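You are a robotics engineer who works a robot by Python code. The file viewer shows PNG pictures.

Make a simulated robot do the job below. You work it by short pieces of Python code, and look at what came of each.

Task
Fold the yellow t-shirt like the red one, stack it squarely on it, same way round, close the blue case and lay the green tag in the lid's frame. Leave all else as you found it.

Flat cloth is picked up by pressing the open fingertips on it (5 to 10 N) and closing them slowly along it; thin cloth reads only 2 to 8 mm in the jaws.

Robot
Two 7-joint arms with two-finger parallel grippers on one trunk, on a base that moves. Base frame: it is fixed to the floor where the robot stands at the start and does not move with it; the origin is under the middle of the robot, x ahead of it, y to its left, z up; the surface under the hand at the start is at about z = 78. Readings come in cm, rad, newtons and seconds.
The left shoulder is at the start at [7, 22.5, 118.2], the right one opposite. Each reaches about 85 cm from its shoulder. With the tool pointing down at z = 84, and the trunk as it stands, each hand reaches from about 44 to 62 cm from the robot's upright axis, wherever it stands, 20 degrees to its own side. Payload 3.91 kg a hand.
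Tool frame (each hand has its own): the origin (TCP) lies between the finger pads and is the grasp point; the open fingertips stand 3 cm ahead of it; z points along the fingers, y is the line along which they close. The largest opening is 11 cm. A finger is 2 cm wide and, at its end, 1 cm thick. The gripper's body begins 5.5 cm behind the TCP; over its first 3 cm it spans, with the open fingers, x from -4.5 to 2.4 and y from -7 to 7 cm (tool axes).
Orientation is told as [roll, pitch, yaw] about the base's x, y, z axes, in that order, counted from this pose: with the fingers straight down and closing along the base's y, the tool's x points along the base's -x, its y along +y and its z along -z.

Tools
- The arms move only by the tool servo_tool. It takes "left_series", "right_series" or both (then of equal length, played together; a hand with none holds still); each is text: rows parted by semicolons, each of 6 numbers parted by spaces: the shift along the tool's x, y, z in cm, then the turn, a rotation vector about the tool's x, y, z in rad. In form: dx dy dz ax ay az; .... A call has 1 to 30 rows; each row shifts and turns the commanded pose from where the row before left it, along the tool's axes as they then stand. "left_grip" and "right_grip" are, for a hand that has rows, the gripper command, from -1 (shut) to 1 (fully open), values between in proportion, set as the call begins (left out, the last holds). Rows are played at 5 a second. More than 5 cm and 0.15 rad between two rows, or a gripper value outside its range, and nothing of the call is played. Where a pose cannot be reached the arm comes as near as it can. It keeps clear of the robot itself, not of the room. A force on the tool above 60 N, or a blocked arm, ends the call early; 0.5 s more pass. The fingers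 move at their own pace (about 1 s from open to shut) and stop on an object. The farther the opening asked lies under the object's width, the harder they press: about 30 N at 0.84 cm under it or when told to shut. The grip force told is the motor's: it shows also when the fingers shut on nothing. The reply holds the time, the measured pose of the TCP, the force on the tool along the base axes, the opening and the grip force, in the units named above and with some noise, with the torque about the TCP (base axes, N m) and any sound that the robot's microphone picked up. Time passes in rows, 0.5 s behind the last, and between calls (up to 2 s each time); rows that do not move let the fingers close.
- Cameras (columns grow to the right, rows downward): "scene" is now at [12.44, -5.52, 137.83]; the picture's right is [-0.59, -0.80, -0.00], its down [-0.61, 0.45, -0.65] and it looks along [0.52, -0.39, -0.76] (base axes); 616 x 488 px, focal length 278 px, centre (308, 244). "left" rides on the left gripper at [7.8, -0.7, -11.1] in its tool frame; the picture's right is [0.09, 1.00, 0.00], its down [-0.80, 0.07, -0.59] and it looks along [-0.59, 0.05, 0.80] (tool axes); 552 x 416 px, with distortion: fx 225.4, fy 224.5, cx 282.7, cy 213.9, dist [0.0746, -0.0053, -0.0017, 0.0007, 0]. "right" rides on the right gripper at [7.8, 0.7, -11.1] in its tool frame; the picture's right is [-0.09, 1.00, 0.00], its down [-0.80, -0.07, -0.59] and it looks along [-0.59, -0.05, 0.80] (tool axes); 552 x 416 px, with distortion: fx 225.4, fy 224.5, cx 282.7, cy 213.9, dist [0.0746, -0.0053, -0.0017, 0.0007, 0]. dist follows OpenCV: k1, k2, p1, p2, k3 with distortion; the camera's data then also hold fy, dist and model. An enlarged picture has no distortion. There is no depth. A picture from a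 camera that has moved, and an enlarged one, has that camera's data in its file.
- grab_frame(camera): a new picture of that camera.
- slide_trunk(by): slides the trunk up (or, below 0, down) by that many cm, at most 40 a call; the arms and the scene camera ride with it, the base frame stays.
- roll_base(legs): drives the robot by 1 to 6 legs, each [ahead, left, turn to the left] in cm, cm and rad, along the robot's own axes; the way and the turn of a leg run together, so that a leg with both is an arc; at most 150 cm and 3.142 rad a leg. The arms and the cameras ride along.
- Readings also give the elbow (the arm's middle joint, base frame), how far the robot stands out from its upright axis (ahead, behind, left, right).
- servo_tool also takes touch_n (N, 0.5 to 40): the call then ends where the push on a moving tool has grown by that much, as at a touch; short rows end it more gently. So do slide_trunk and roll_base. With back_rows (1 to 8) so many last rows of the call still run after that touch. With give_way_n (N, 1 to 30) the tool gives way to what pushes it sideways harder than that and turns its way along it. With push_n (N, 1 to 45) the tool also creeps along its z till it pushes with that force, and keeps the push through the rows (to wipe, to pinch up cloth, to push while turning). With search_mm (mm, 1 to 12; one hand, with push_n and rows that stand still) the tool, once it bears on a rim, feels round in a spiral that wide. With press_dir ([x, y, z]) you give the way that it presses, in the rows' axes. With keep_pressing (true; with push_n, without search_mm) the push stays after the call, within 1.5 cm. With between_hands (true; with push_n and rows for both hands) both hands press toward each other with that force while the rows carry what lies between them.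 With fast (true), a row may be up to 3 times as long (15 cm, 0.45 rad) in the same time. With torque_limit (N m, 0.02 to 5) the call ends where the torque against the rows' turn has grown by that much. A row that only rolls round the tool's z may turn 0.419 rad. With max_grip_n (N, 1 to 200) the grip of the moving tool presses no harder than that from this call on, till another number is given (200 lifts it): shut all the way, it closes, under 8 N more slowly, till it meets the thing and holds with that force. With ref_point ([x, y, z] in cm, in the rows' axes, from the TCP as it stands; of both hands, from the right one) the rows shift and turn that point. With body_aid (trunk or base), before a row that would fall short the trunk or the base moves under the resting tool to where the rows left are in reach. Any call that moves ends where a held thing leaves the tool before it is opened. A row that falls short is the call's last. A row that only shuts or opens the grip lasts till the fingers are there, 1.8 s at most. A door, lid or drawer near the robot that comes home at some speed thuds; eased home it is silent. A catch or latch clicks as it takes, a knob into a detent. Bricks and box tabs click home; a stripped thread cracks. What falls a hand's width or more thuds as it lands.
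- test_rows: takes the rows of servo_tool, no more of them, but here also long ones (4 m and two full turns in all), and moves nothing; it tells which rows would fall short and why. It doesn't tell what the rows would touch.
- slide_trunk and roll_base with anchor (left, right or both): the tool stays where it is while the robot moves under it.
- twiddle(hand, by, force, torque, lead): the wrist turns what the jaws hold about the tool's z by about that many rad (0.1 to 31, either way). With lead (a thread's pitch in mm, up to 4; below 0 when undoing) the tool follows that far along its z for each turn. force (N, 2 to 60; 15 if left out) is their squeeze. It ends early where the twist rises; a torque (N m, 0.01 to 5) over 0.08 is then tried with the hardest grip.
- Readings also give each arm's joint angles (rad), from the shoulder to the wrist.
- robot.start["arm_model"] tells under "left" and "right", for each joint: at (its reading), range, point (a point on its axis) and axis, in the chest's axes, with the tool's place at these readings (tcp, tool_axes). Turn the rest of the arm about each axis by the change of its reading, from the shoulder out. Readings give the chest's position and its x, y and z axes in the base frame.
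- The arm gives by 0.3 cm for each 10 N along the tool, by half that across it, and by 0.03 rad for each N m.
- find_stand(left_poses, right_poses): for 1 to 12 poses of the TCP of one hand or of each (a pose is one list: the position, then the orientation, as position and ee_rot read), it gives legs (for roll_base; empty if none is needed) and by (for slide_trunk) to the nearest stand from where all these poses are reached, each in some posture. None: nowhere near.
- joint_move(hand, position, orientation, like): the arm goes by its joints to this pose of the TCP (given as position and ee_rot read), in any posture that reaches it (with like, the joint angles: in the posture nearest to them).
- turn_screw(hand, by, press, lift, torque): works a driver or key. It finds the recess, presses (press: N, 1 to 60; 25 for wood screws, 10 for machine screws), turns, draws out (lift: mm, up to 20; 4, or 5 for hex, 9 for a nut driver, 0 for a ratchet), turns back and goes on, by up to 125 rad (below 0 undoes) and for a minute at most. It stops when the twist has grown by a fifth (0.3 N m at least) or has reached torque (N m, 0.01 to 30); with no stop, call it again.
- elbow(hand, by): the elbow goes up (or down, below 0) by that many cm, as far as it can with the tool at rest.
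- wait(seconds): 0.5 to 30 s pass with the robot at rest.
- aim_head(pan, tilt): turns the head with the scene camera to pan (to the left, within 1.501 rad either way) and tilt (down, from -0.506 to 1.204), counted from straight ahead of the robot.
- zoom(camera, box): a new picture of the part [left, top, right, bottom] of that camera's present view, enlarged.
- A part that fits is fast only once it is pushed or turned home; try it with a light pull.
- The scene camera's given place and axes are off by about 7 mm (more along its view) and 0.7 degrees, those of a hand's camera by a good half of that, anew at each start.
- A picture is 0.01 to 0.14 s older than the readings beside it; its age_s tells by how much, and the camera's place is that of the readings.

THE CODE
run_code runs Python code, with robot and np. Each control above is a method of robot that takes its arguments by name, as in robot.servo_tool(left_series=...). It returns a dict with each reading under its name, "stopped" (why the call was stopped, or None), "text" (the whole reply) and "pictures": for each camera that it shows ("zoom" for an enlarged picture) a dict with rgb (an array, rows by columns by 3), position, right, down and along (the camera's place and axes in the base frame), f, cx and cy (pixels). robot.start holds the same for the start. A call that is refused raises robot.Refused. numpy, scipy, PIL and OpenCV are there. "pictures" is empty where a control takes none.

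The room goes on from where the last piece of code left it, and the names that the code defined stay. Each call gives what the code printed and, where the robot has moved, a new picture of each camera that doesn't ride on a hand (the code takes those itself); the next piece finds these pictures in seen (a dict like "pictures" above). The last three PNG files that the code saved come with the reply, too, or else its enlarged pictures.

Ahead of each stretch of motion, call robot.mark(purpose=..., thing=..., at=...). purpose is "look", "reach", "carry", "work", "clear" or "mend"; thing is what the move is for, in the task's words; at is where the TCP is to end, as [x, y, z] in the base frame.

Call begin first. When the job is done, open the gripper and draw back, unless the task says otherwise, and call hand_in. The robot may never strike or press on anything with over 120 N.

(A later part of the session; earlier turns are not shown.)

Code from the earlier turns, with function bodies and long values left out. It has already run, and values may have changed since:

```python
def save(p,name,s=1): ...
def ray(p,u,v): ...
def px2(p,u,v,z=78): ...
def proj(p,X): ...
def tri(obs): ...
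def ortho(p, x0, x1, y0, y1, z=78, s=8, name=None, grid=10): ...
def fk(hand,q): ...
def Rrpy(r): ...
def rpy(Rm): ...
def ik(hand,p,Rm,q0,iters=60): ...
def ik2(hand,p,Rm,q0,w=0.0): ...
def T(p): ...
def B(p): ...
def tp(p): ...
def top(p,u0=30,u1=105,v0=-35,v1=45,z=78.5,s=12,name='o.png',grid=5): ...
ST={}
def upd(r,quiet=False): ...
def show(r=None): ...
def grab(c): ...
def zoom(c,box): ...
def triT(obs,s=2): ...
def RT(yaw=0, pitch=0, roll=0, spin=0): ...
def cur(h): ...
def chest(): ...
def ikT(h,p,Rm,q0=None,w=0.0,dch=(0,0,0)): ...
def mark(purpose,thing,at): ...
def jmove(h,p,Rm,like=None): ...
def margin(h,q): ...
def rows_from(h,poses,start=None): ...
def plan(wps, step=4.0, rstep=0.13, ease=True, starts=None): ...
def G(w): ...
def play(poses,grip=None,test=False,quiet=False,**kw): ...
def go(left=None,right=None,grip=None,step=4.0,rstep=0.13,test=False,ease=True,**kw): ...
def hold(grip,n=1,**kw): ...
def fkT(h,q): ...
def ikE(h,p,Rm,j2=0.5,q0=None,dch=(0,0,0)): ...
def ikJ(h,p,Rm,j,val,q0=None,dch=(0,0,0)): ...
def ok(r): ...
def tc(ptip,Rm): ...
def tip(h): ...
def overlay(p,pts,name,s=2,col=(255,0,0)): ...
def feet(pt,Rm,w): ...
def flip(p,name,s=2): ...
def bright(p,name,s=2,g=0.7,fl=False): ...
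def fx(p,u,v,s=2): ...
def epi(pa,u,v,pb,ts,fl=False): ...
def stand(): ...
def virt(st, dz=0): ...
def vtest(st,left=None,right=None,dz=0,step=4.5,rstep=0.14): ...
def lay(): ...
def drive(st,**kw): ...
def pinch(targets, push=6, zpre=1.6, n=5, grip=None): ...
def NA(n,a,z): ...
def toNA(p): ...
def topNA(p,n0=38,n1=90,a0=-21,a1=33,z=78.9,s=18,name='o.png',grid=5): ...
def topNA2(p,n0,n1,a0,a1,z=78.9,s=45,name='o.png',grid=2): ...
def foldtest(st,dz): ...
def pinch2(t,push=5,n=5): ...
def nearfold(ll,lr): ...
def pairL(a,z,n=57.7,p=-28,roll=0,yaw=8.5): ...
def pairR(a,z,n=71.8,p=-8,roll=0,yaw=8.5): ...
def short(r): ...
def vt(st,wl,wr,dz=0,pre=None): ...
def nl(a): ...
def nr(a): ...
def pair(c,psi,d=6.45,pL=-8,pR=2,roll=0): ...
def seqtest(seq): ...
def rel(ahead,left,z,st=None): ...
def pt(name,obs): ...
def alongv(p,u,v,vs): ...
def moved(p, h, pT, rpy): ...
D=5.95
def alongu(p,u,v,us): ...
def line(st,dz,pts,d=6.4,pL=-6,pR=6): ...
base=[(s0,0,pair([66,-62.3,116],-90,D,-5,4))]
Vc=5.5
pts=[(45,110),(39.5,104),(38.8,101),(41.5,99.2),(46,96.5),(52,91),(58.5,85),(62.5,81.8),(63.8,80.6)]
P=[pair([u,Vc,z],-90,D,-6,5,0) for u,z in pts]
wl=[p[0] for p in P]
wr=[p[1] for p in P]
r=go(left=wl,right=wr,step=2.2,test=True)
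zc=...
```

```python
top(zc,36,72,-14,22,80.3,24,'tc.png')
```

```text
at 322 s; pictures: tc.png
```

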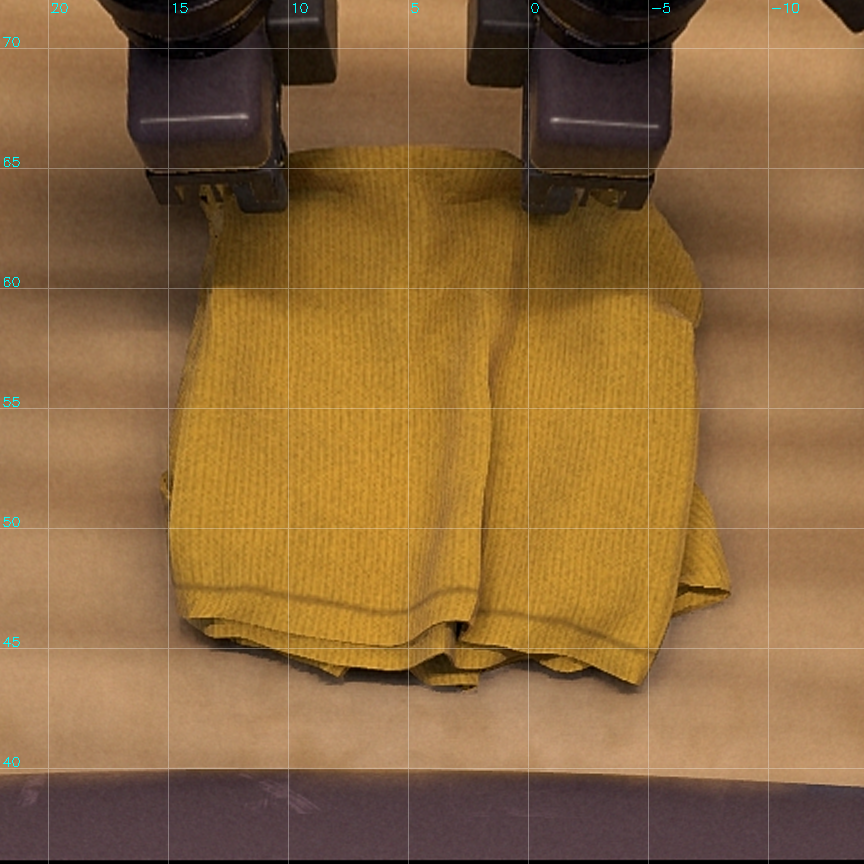

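```python
RgL=RT(-90,-8,0,0); RgR=RT(-90,8,0,180)
wl=[tc([64.3,11.6,84],RT(-90,-6,0,0)),tc([58,11.9,87],RgL),tc([48.3,12.2,84.5],RgL)]
wr=[tc([64.3,-0.5,84],RT(-90,5,0,180)),tc([58,-1.8,87],RgR),tc([46.6,-3.2,84.5],RgR)]
r=go(left=wl,right=wr,step=3,test=True)
if ok(r):
    mark('mend','yellow t-shirt',[48.3,12.2,83])
    hold({'left':3.8,'right':3.8},1)
    go(left=wl,right=wr,step=3)
    pl=grab('left'); pr=grab('right')
    gL=np.array([48.3,12.2,80]); gR=np.array([46.6,-3.2,79.7])
    overlay(pl,feet(gL,RgL,3.8),'ol.png'); overlay(pr,feet(gR,RgR,3.8),'or.png')
```

```text
9 rows: every row is in reach
l T [63.81 11.79 83.53] rpyT [ -0.2  -6.1 -90. ] F [-0.3, -1.0, 2.0] w 3.77 gf 0.0 q [ 1.46  0.22 -2.21  1.24 -0.81  0.14  1.1 ]
r T [63.91 -0.72 83.62] rpyT [ 0.1 -4.9 90. ] F [-0.2, 0.9, 1.4] w 3.82 gf 0.1 q [ 1.47  0.16 -2.24  1.22 -0.81  0.16  1.15]
clock: 322.9 | left joints allow a turn about the tool's z of: [4.363, -4.189] | right joints allow a turn about the tool's z of: [4.014, -4.363] | robot x, y, heading: [13.24, 0.02, -0.365] | chest position: [14.09, -0.23, 132.05] | stopped: None
l T [48.22 12.53 87.45] rpyT [  0.1  -7.9 -90. ] F [0.1, -1.4, 0.7] w 3.77 gf 0.2 q [ 1.53  0.48 -2.2   1.93 -0.83 -0.22  1.34]
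r T [46.48 -3.66 87.37] rpyT [-0.1 -8.1 89.9] F [0.5, 0.6, 1.2] w 3.82 gf 0.1 q [ 1.5   0.54 -2.18  1.98 -0.84 -0.28  1.33]
clock: 325.1 | left joints allow a turn about the tool's z of: [4.538, -1.92] | right joints allow a turn about the tool's z of: [1.745, -4.538] | robot x, y, heading: [13.24, 0.02, -0.365] | chest position: [13.94, -0.19, 132.12] | stopped: None
at 325 s; pictures: scene, ol.png, or.png
```

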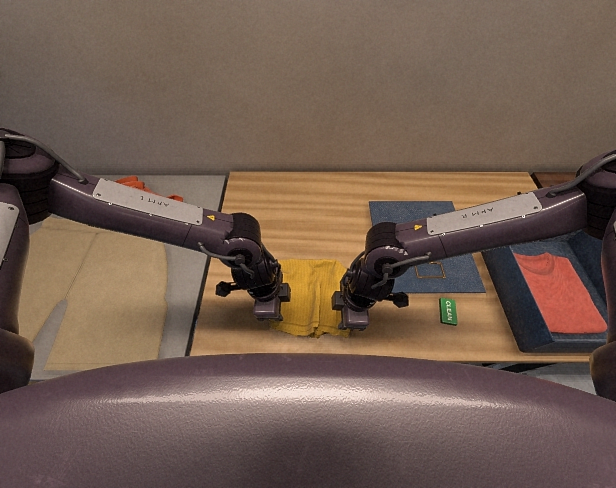

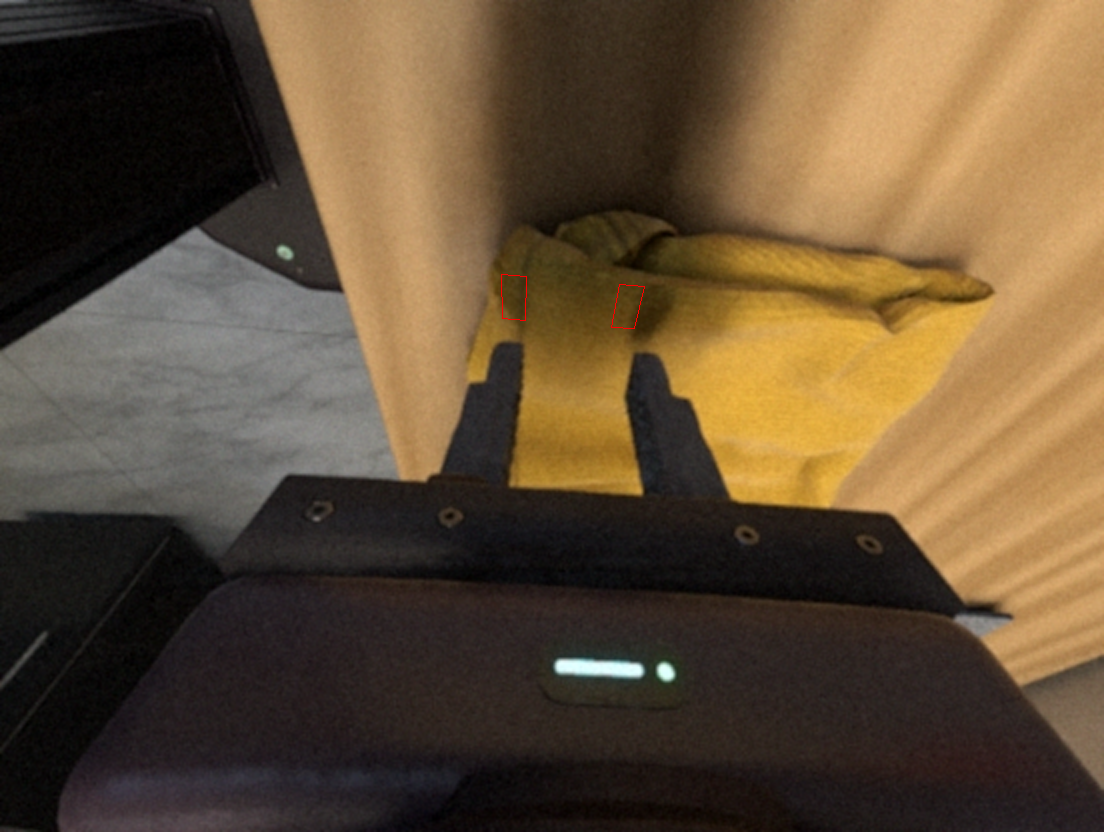

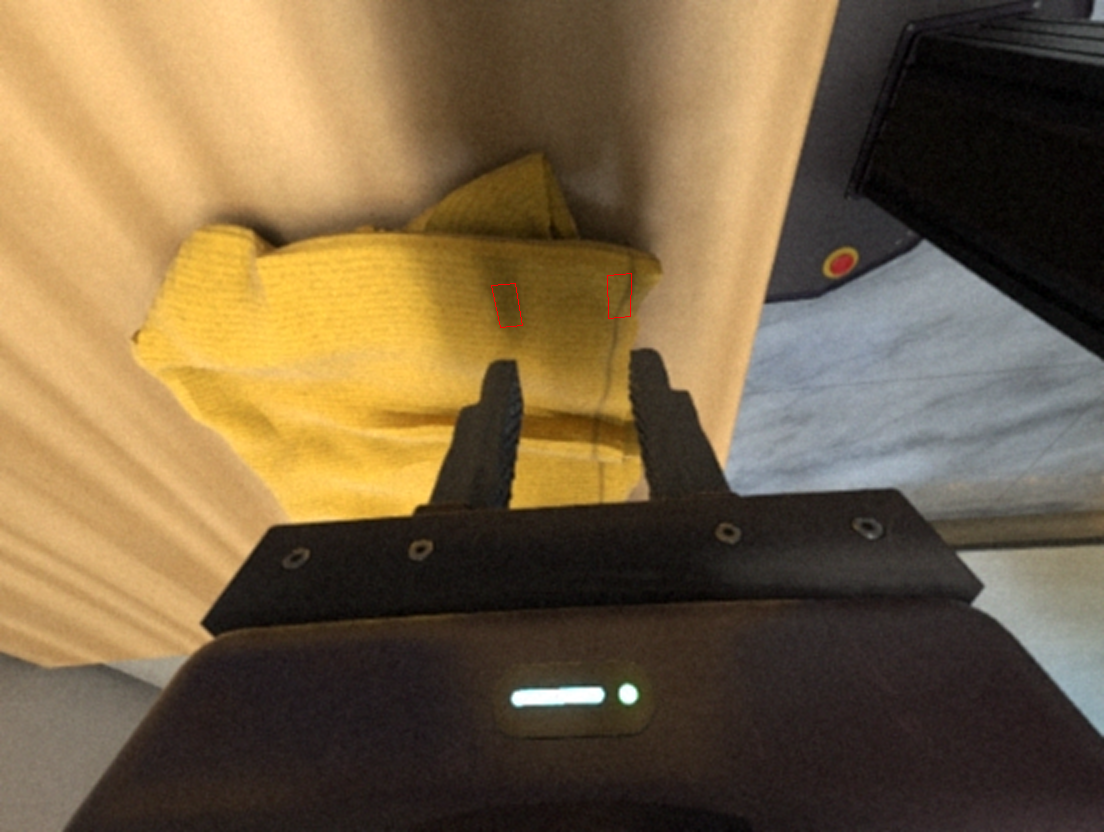

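```python
RgL=RT(-90,-8,4,0); RgR=RT(-90,8,4,180)
gL=np.array([46.6,12.0,78.75]); gR=np.array([44.6,-3.4,78.7])
r=go(left=[tc(gL-[0,0,0.3],RgL)],right=[tc(gR-[0,0,0.3],RgR)],step=1.2,test=True)
if ok(r):
    go(left=[tc(gL+[0,0,3],RgL),tc(gL+[0,0,0.45],RgL)],right=[tc(gR+[0,0,3],RgR),tc(gR+[0,0,0.45],RgR)],step=1.3)
    upd(robot.servo_tool(left_series='0 0 0 0 0 0; 0 0 0 0 0 0',right_series='0 0 0 0 0 0; 0 0 0 0 0 0',push_n=5),True)
    hold({'left':0,'right':0},5,push_n=5,max_grip_n=30)
    print(tip('left'),tip('right'))
    pl=grab('left'); pr=grab('right')
    bright(pl,'l.png',g=0.7); bright(pr,'r.png',g=0.7)
```

```text
7 rows: every row is in reach
l T [46.43 12.5  82.23] rpyT [  4.   -7.9 -90.1] F [0.8, -1.1, 3.5] w 3.77 gf 0.6 q [ 1.36  0.47 -2.22  1.87 -0.73 -0.41  1.26]
r T [44.45 -3.83 82.12] rpyT [-4.1 -8.1 90. ] F [-1.5, 1.3, 1.8] w 3.82 gf 0.0 q [ 1.33  0.54 -2.21  1.93 -0.72 -0.47  1.23]
clock: 326.8 | left joints allow a turn about the tool's z of: [4.363, -5.236] | right joints allow a turn about the tool's z of: [2.094, -4.363] | robot x, y, heading: [13.24, 0.02, -0.365] | chest position: [13.9, -0.18, 132.14] | stopped: None
l T [46.4  12.43 81.94] rpyT [  4.3  -7.8 -90.1] F [1.3, -0.5, 5.3] w 0.42 gf 9.3 q [ 1.36  0.47 -2.22  1.86 -0.72 -0.42  1.25]
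r T [44.45 -3.78 81.72] rpyT [-4.  -8.2 90. ] F [-1.3, 1.5, 5.1] w 0.42 gf 29.2 q [ 1.32  0.54 -2.21  1.91 -0.71 -0.47  1.22]
clock: 333.6 | left joints allow a turn about the tool's z of: [4.363, -5.061] | right joints allow a turn about the tool's z of: [5.061, -4.363] | robot x, y, heading: [13.24, 0.02, -0.365] | chest position: [13.86, -0.17, 132.14] | stopped: None
[46.62 12.02 78.98] [44.66 -3.35 78.76]
at 334 s; pictures: scene, l.png, r.png
```

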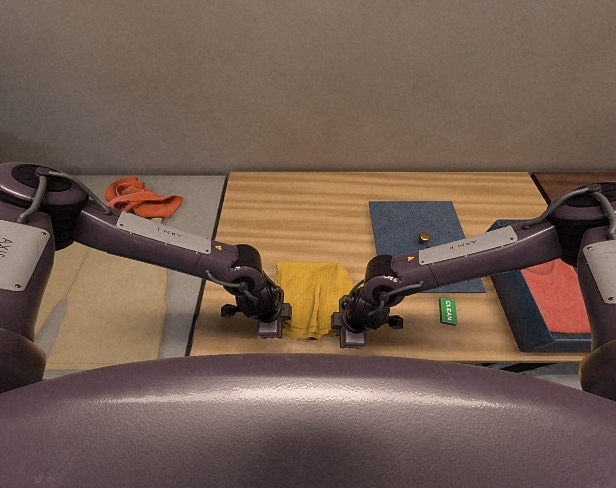

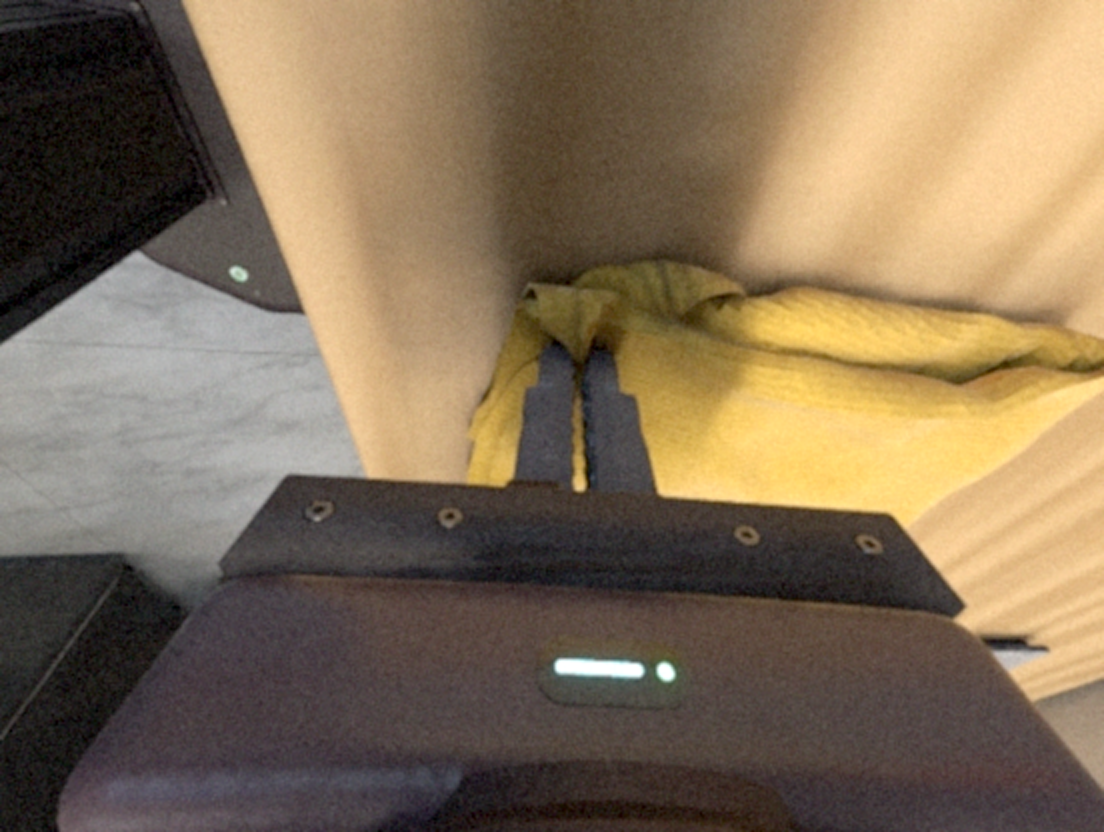

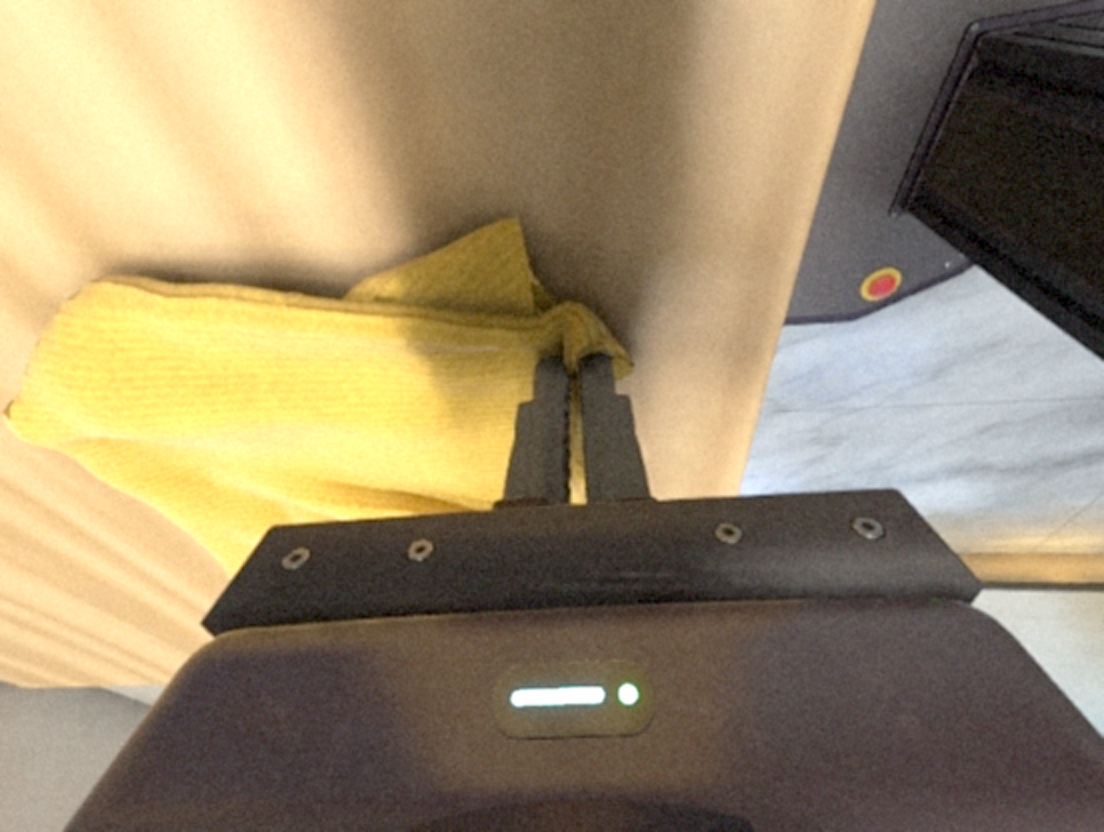

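```python
def LR(ul,vl,ur,vr,z,roll=0,pl_=-8,pr_=8): return tc([ul,vl,z],RT(-90,pl_,roll,0)),tc([ur,vr,z],RT(-90,pr_,roll,180))
P=[LR(47.2,12.2,45.2,-3.6,83,3),LR(51.5,12.6,50,-4.2,90,0),LR(60.5,12.9,60,-4.9,95.3,0)]
wl=[p[0] for p in P]; wr=[p[1] for p in P]
r=go(left=wl,right=wr,step=2.4,test=True)
if ok(r):
    mark('mend','yellow t-shirt',[84,13,83])
    r=go(left=wl,right=wr,step=2.4)
    s=stand(); drive([21,s[1],0])
    pl=grab('left'); pr=grab('right')
    bright(pl,'l.png',g=0.8); bright(pr,'r.png',g=0.8); zc=zoom('scene',[220,220,400,380]); bright(zc,'zc.png',2)
```

```text
12 rows: every row is in reach
l T [60.6  13.38 98.08] rpyT [ -0.2  -8.1 -90.1] F [-1.2, -2.3, 0.7] w 0.39 gf 7.6 q [ 1.72  0.5  -2.02  1.7  -1.05  0.13  1.2 ]
r T [60.04 -5.18 98.21] rpyT [-0.2 -8.  89.8] F [-1.0, 1.3, 0.4] w 0.39 gf 29.8 q [ 1.7   0.56 -1.98  1.74 -1.08  0.09  1.18]
clock: 336.5 | left joints allow a turn about the tool's z of: [4.363, -1.92] | right joints allow a turn about the tool's z of: [1.92, -4.363] | robot x, y, heading: [13.24, 0.02, -0.365] | chest position: [14.05, -0.24, 132.1] | stopped: None
l T [69.38 13.2  97.96] rpyT [ -0.3  -8.1 -90.2] F [-0.7, -3.0, 0.6] w 0.39 gf 8.3 q [ 1.71  0.49 -2.02  1.69 -1.05  0.13  1.2 ]
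r T [68.72 -5.35 98.06] rpyT [ 0.  -8.  89.5] F [-0.5, 0.5, 1.5] w 0.39 gf 30.6 q [ 1.69  0.56 -1.98  1.74 -1.08  0.09  1.18]
clock: 338.6 | robot x, y, heading: [21.77, -3.03, -0.37] | chest position: [22.2, -3.39, 132.1] | stopped: None
stand [21.4   5.01 -0.1 ]
at 339 s; pictures: scene, l.png, r.png, zc.png
```

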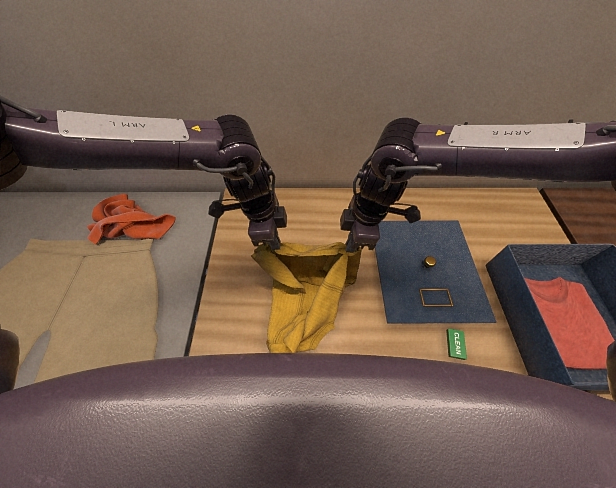

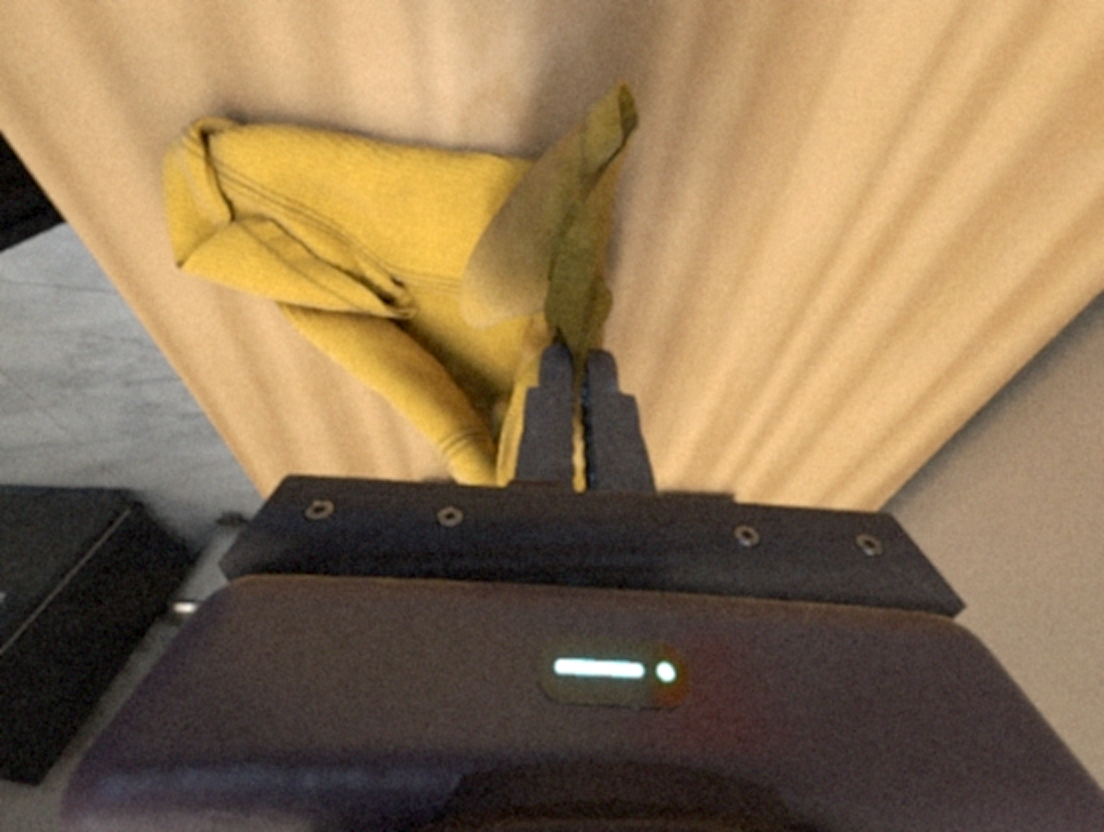

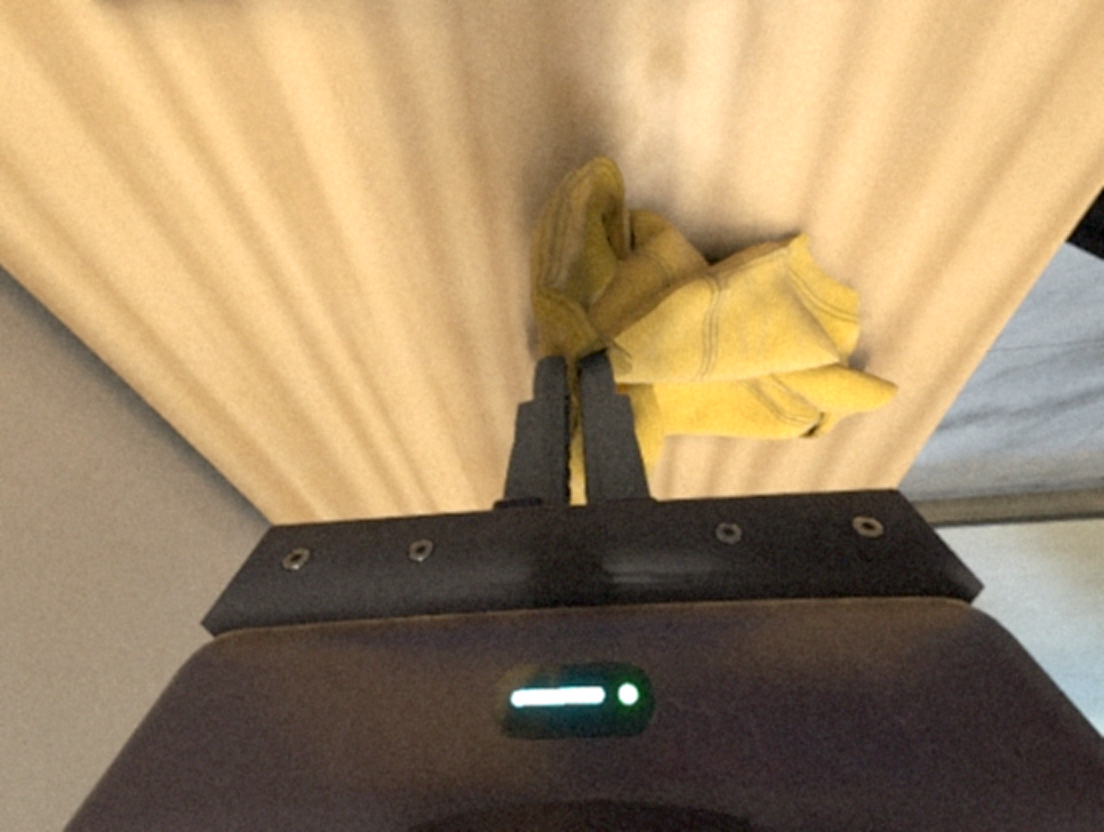

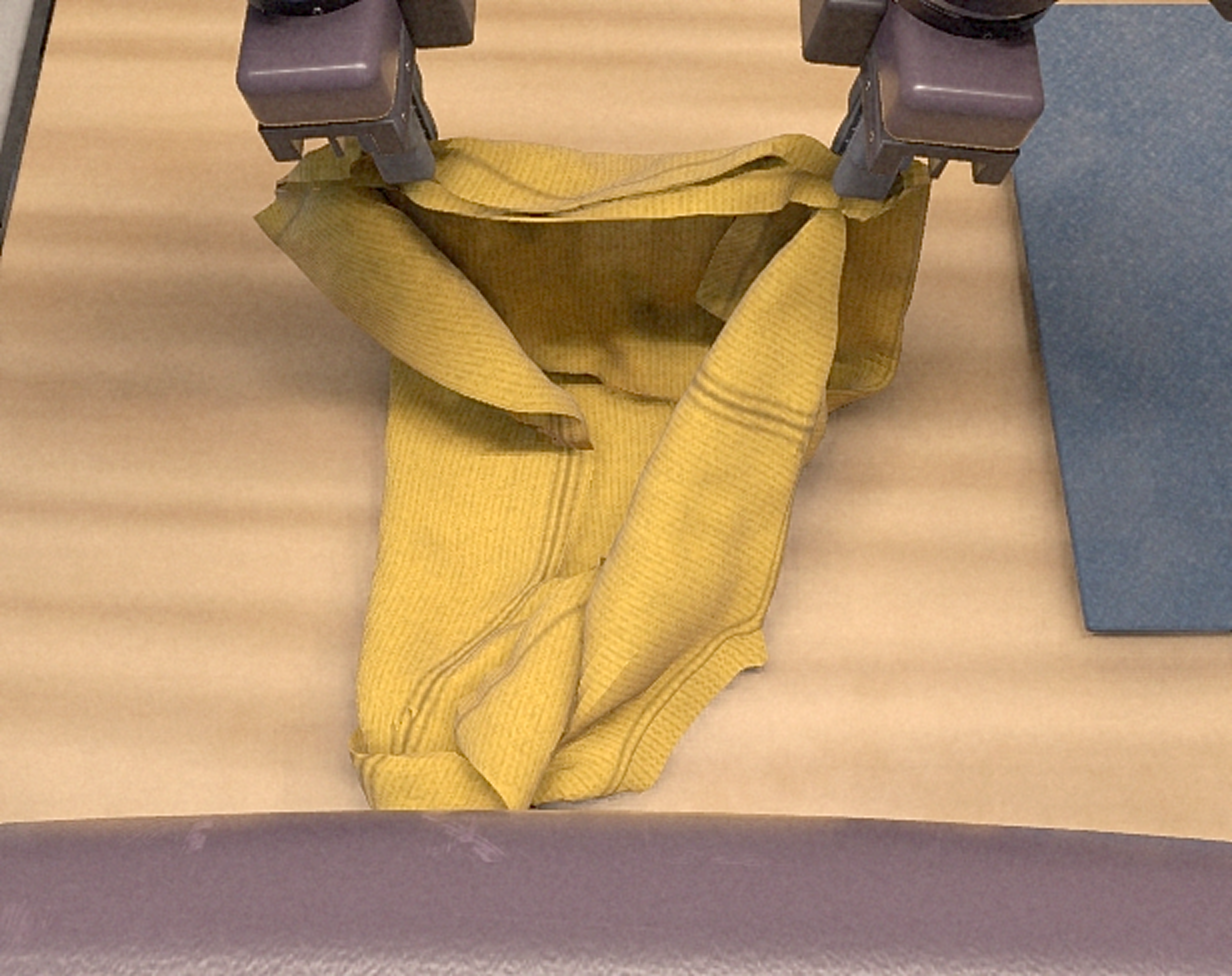

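```python
P=[LR(74.5,13.5,73.5,-5.2,92.0,5),LR(78.5,13.8,77,-5.2,87.5,10,-10,10)]
wl=[p[0] for p in P]; wr=[p[1] for p in P]
wl2=[tc([81.5,14.2,83.5],RT(-90,-12,16,0)),tc([83.3,14.4,80.6],RT(-90,-12,20,0))]
wr2=[tc([77,-6,90],RT(-90,10,10,180)),tc([73,-8,94],RT(-90,10,6,180))]
r=go(left=wl+wl2,right=wr+wr2,step=2.2,test=True)
if ok(r):
    go(left=wl,right=wr,step=2.2)
    hold({'right':4},1)
    go(left=wl2,right=wr2,step=2.2)
    pl=grab('left'); pr=grab('right')
    bright(pl,'l.png',g=0.8); bright(pr,'r.png',g=0.8); zc=zoom('scene',[220,220,400,380]); bright(zc,'zc.png',2)
```

```text
12 rows: every row is in reach
l T [77.85 14.24 90.52] rpyT [ 10.2  -9.8 -90. ] F [0.3, -1.5, -0.7] w 0.39 gf 7.6 q [ 1.55  0.41 -2.1   1.38 -0.8   0.02  1.02]
r T [76.36 -5.72 90.53] rpyT [-10.  -10.   90.3] F [-0.5, 1.7, 1.6] w 0.39 gf 29.8 q [ 1.54  0.47 -2.06  1.45 -0.82 -0.02  1.  ]
clock: 341.3 | left joints allow a turn about the tool's z of: [4.363, -3.84] | right joints allow a turn about the tool's z of: [2.443, -4.189] | robot x, y, heading: [21.77, -3.03, -0.37] | chest position: [22.08, -3.34, 132.07] | stopped: None
l T [77.88 14.27 90.54] rpyT [ 10.2  -9.8 -89.9] F [0.6, -1.3, -0.7] w 0.39 gf 7.6 q [ 1.55  0.41 -2.1   1.38 -0.8   0.02  1.02]
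r T [76.39 -5.72 90.54] rpyT [ -9.9 -10.   90.3] F [0.0, 1.3, 2.4] w 4.0 gf 0.1 q [ 1.54  0.47 -2.06  1.44 -0.83 -0.02  0.99]
clock: 342.5 | right joints allow a turn about the tool's z of: [2.443, -4.189] | robot x, y, heading: [21.77, -3.03, -0.37] | chest position: [22.09, -3.34, 132.07] | stopped: None
l T [82.28 14.93 83.33] rpyT [ 19.7 -12.  -90. ] F [-2.5, -3.4, -0.6] w 0.39 gf 7.6 q [ 1.36  0.35 -2.12  1.13 -0.54 -0.07  0.9 ]
r T [72.62 -8.57 96.89] rpyT [ -6.3 -10.1  89.9] F [-0.4, 1.7, 0.8] w 4.0 gf 0.1 q [ 1.67  0.65 -2.    1.68 -0.98  0.03  1.04]
clock: 344.5 | left joints allow a turn about the tool's z of: [4.189, -4.363] | right joints allow a turn about the tool's z of: [2.094, -4.189] | robot x, y, heading: [21.77, -3.03, -0.37] | chest position: [22.04, -3.37, 132.07] | stopped: None
at 344 s; pictures: scene, l.png, r.png, zc.png
```

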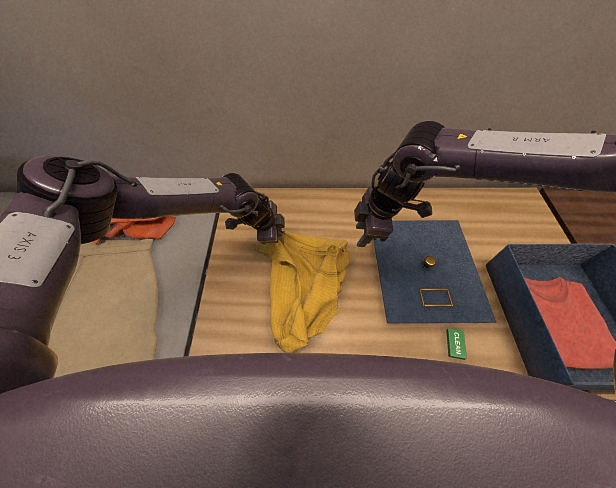

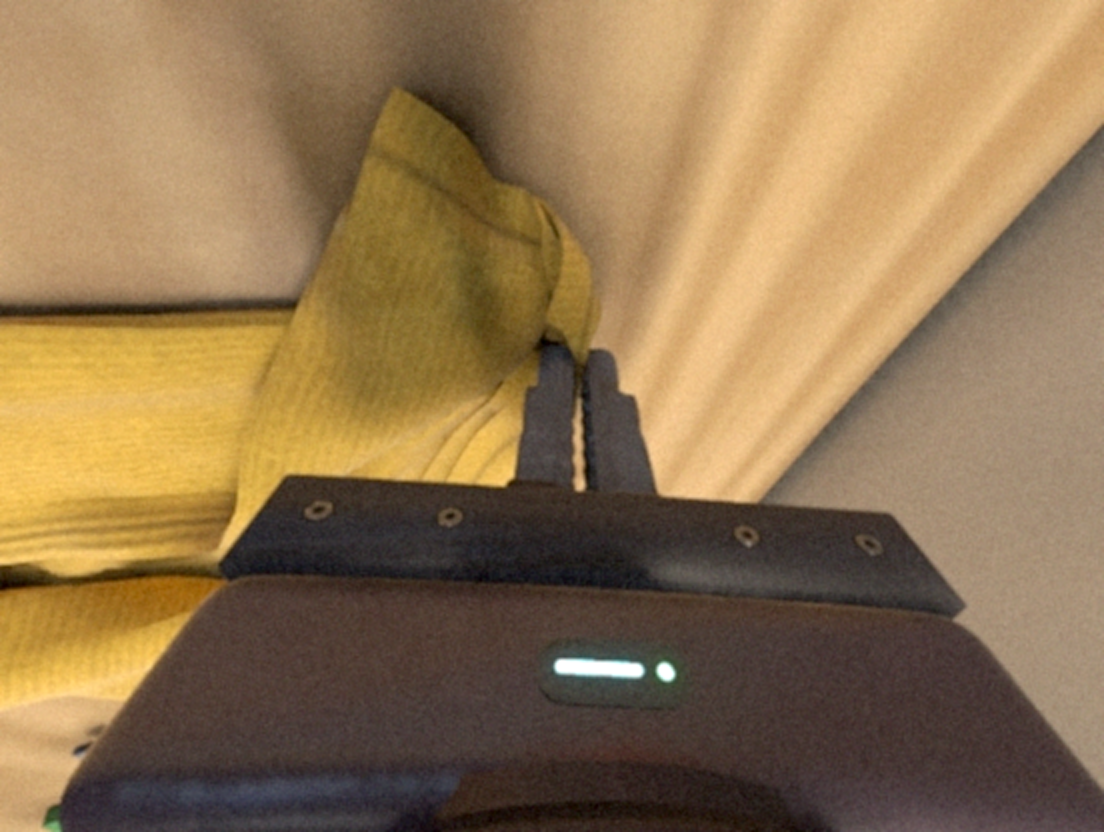

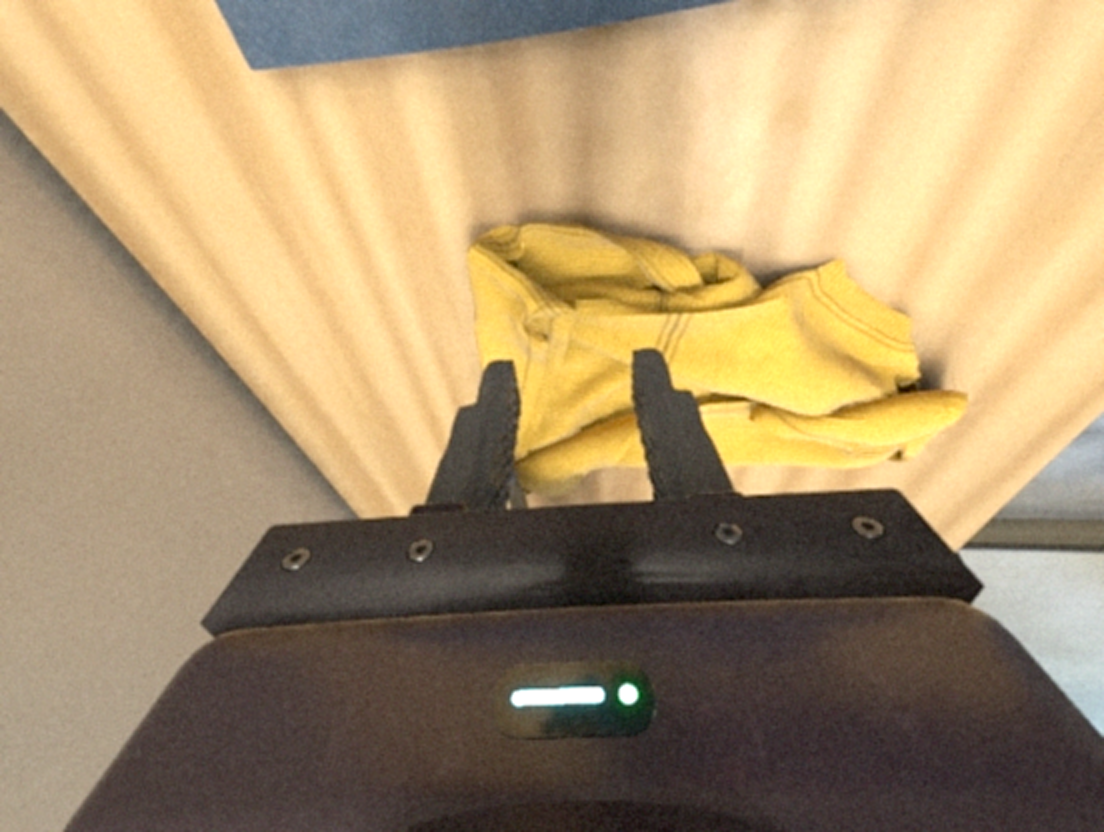

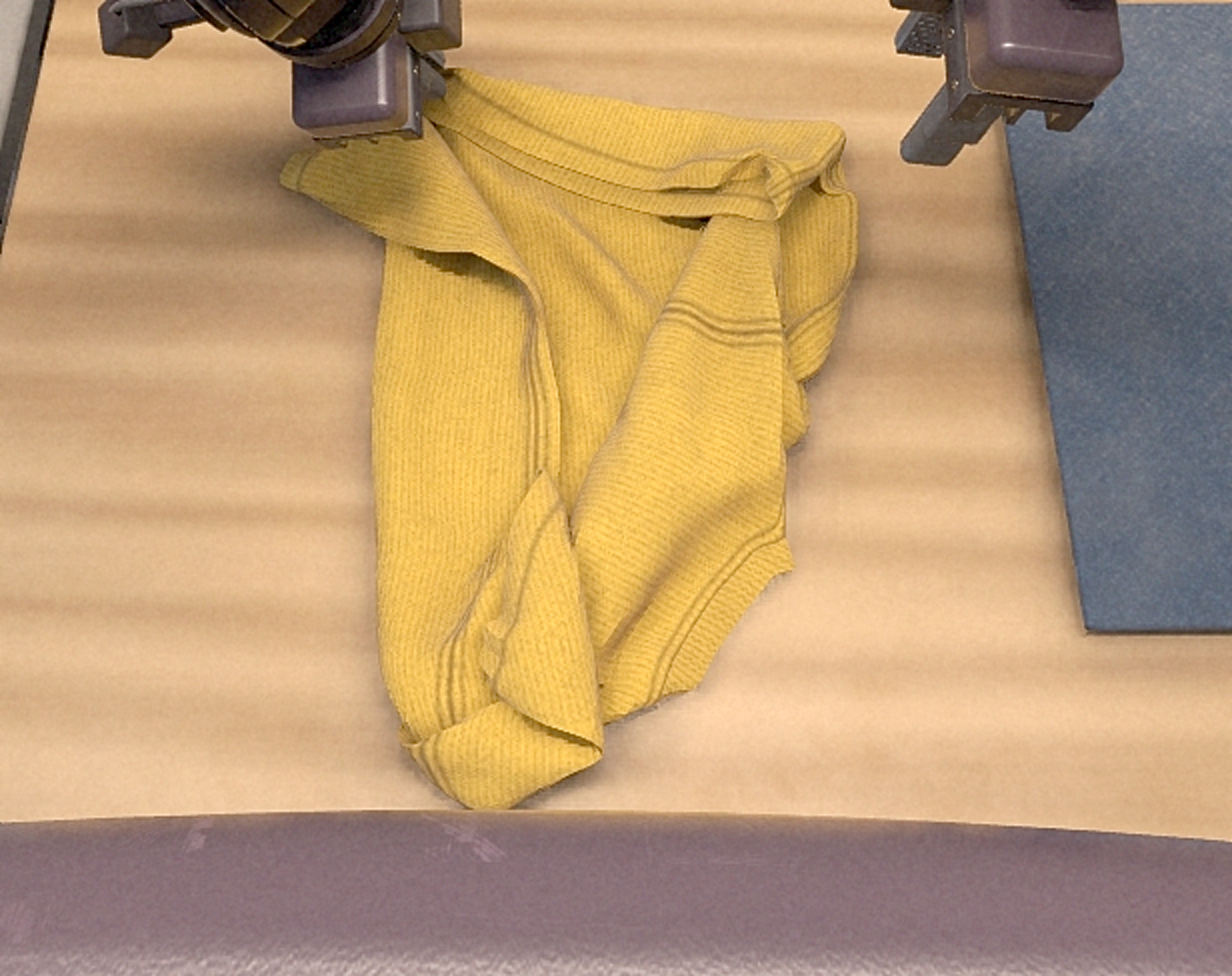

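```python
zr=zoom('right',[220,100,340,200]); bright(zr,'zr.png',2,g=1.1); zs=zoom('scene',[305,228,365,278]); bright(zs,'zs.png',2); top(zc,42,90,-16,26,79.5,20,'tc.png')
```

```text
at 344 s; pictures: zr.png, zs.png, tc.png
```

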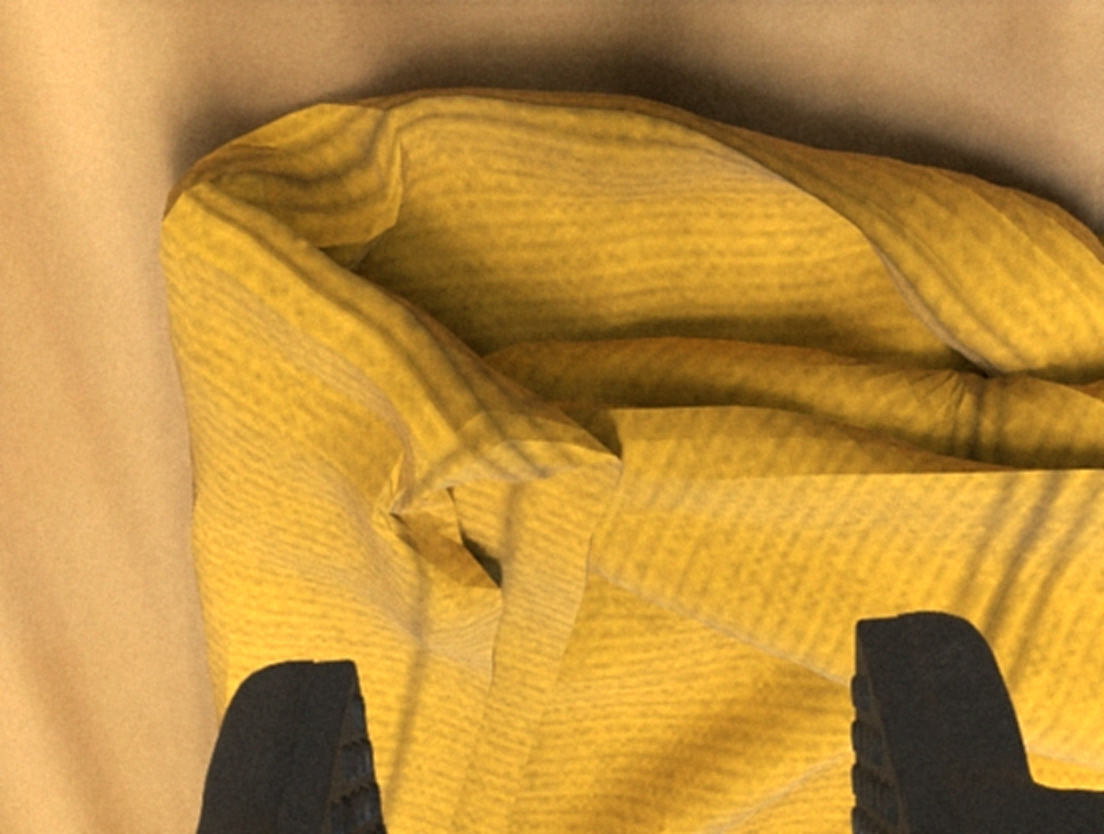

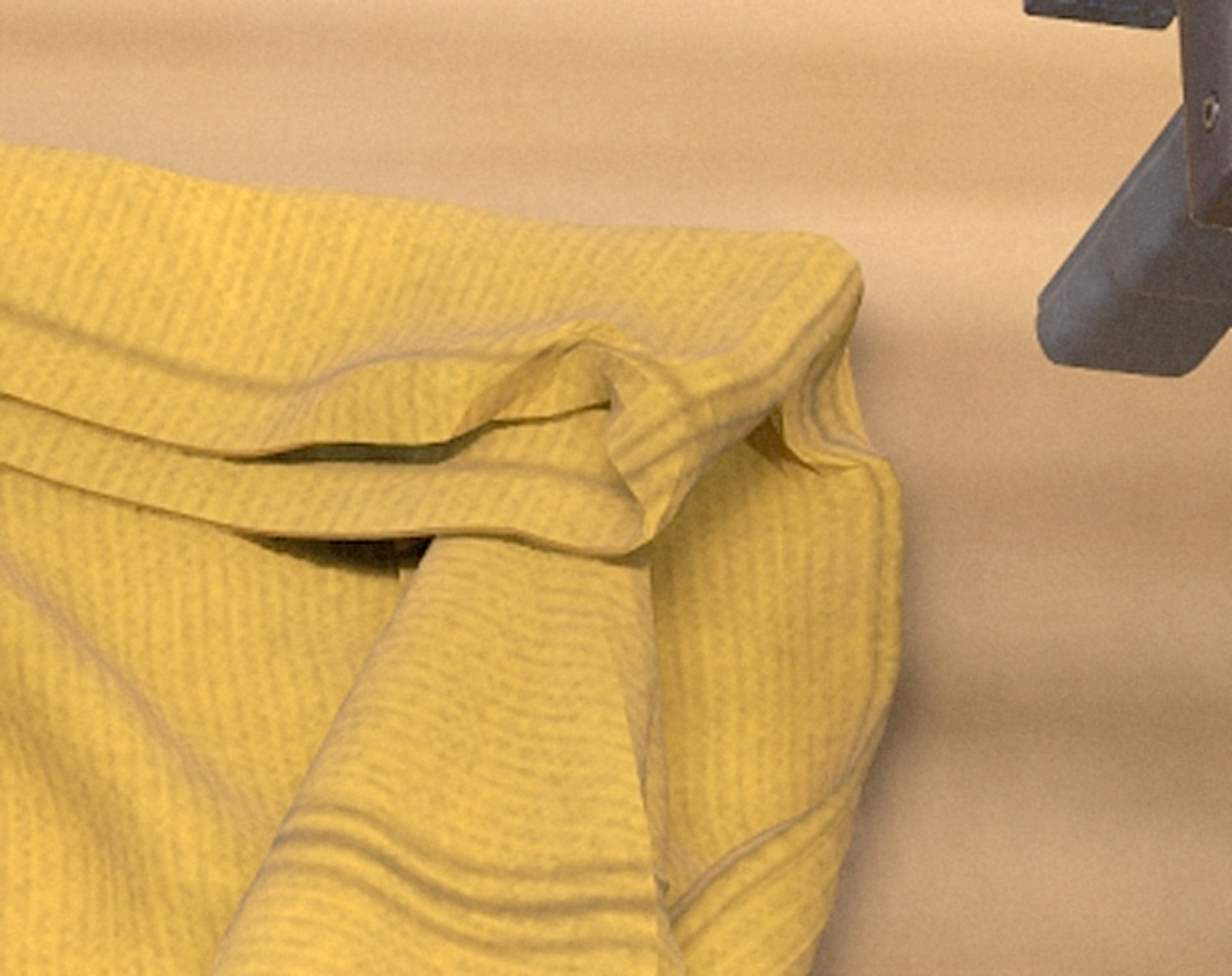

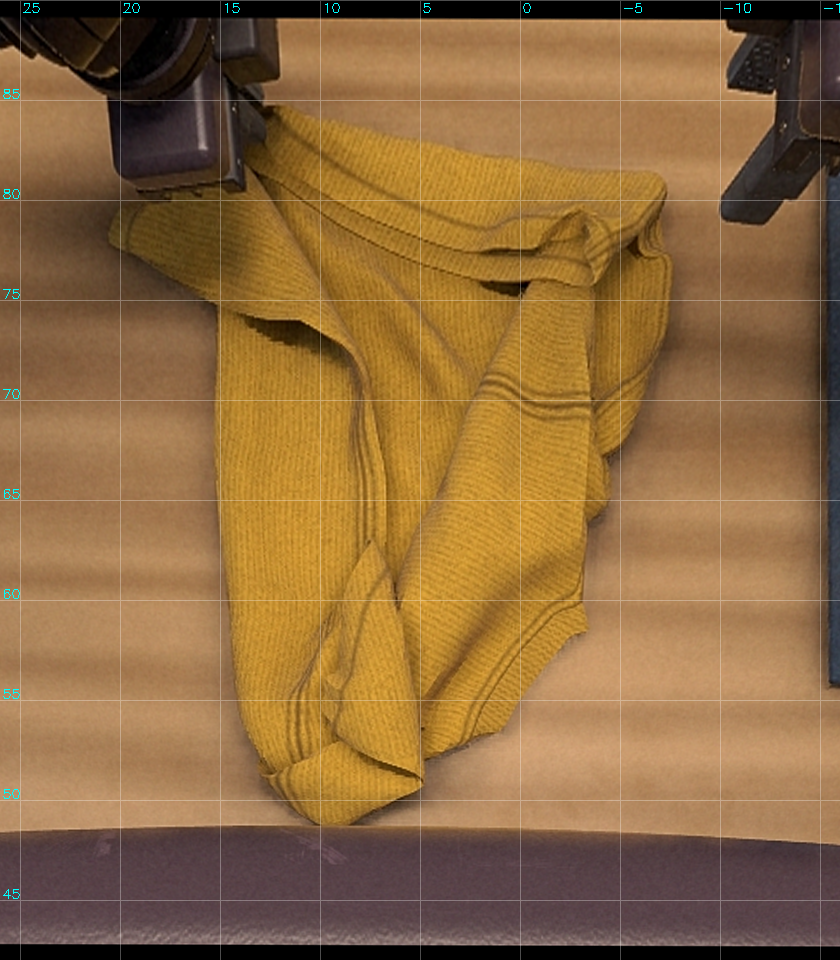

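```python
pt('ridge apex',[(zs,603,345),(zr,395,512)]); pt('corner tip',[(zs,648,538),(zr,618,460)]); pt('fold corner',[(zs,850,262),(zr,178,198)]); pt('seam mid',[(zs,690,410),(zr,450,445)])
pt('sleeve edge',[(zs,650,567),(zr,622,410)])
pt('left corner',[(pl,398,88),(zc,281,180)]); pt('left seam',[(pl,290,320),(zc,385,240)]); pt('left hem',[(pl,545,205),(zc,305,152)])
```

```text
ridge apex [77.12 -2.84 83.14] [0.11, 0.11]
corner tip [73.9  -3.35 82.9 ] [0.04, 0.04]
fold corner [79.72 -6.86 81.37] [0.13, 0.13]
seam mid [76.05 -4.   83.2 ] [0.2, 0.2]
sleeve edge [73.95 -3.5  81.89] [0.01, 0.01]
left corner [78.87 21.   77.78] [0.23, 0.23]
left seam [75.03 15.35 78.59] [0.12, 0.12]
left hem [81.56 19.43 78.21] [1.02, 1.02]
at 344 s; pictures: none, as the robot has not moved
```

```python
RgL=RT(-90,-6,0,0); RgR=RT(-80,6,0,180)
wl=[tc([83.3,15,83.5],RT(-90,-10,16,0)),tc([79.6,18.6,83],RgL)]
wr=[tc([74.5,-5.5,89.5],RT(-85,8,3,180)),tc([75.5,-3.3,86],RgR)]
r=go(left=wl+[tc([79.6,18.6,78.3],RgL)],right=wr+[tc([75.5,-3.3,82],RgR)],step=2.5,test=True)
if ok(r):
    mark('mend','yellow t-shirt',[79.6,18.6,81.5])
    hold({'left':3.4},1)
    go(left=wl,right=wr,grip={'right':4.4},step=2.5)
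    pl=grab('left'); pr=grab('right')
    gL=np.array([79.6,18.6,78.6]); gR=np.array([75.5,-3.3,82.3])
    overlay(pl,feet(gL,RgL,3.4),'ol.png'); overlay(pr,feet(gR,RgR,4.4),'or.png'); zc=zoom('scene',[220,220,400,380]); bright(zc,'zc.png',2)
```

```text
8 rows: every row is in reach
l T [82.25 14.94 83.32] rpyT [ 20.1 -12.  -90. ] F [-2.2, -3.5, -0.6] w 3.38 gf 0.1 q [ 1.36  0.35 -2.12  1.14 -0.54 -0.09  0.9 ]
r T [72.61 -8.54 96.87] rpyT [ -6.2 -10.1  90. ] F [-0.3, 2.3, 0.6] w 4.0 gf 0.0 q [ 1.67  0.65 -2.    1.68 -0.98  0.03  1.04]
clock: 345.4 | left joints allow a turn about the tool's z of: [4.189, -4.363] | robot x, y, heading: [21.77, -3.03, -0.37] | chest position: [22.07, -3.36, 132.07] | stopped: None
l T [79.63 18.99 85.99] rpyT [  0.1  -6.4 -90.3] F [-0.9, -2.1, 0.8] w 3.38 gf 0.1 q [ 1.45  0.27 -2.17  0.99 -0.88  0.3   0.84]
r T [75.55 -3.5  89.05] rpyT [ 0.1 -5.8 99.7] F [0.1, 0.9, 1.2] w 4.39 gf 0.0 q [ 1.51  0.26 -2.09  1.2  -0.97  0.2   0.83]
clock: 347.1 | left joints allow a turn about the tool's z of: [4.014, -5.236] | right joints allow a turn about the tool's z of: [2.618, -4.189] | robot x, y, heading: [21.77, -3.03, -0.37] | chest position: [22.14, -3.31, 132.2] | stopped: None
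at 347 s; pictures: scene, ol.png, or.png, zc.png
```

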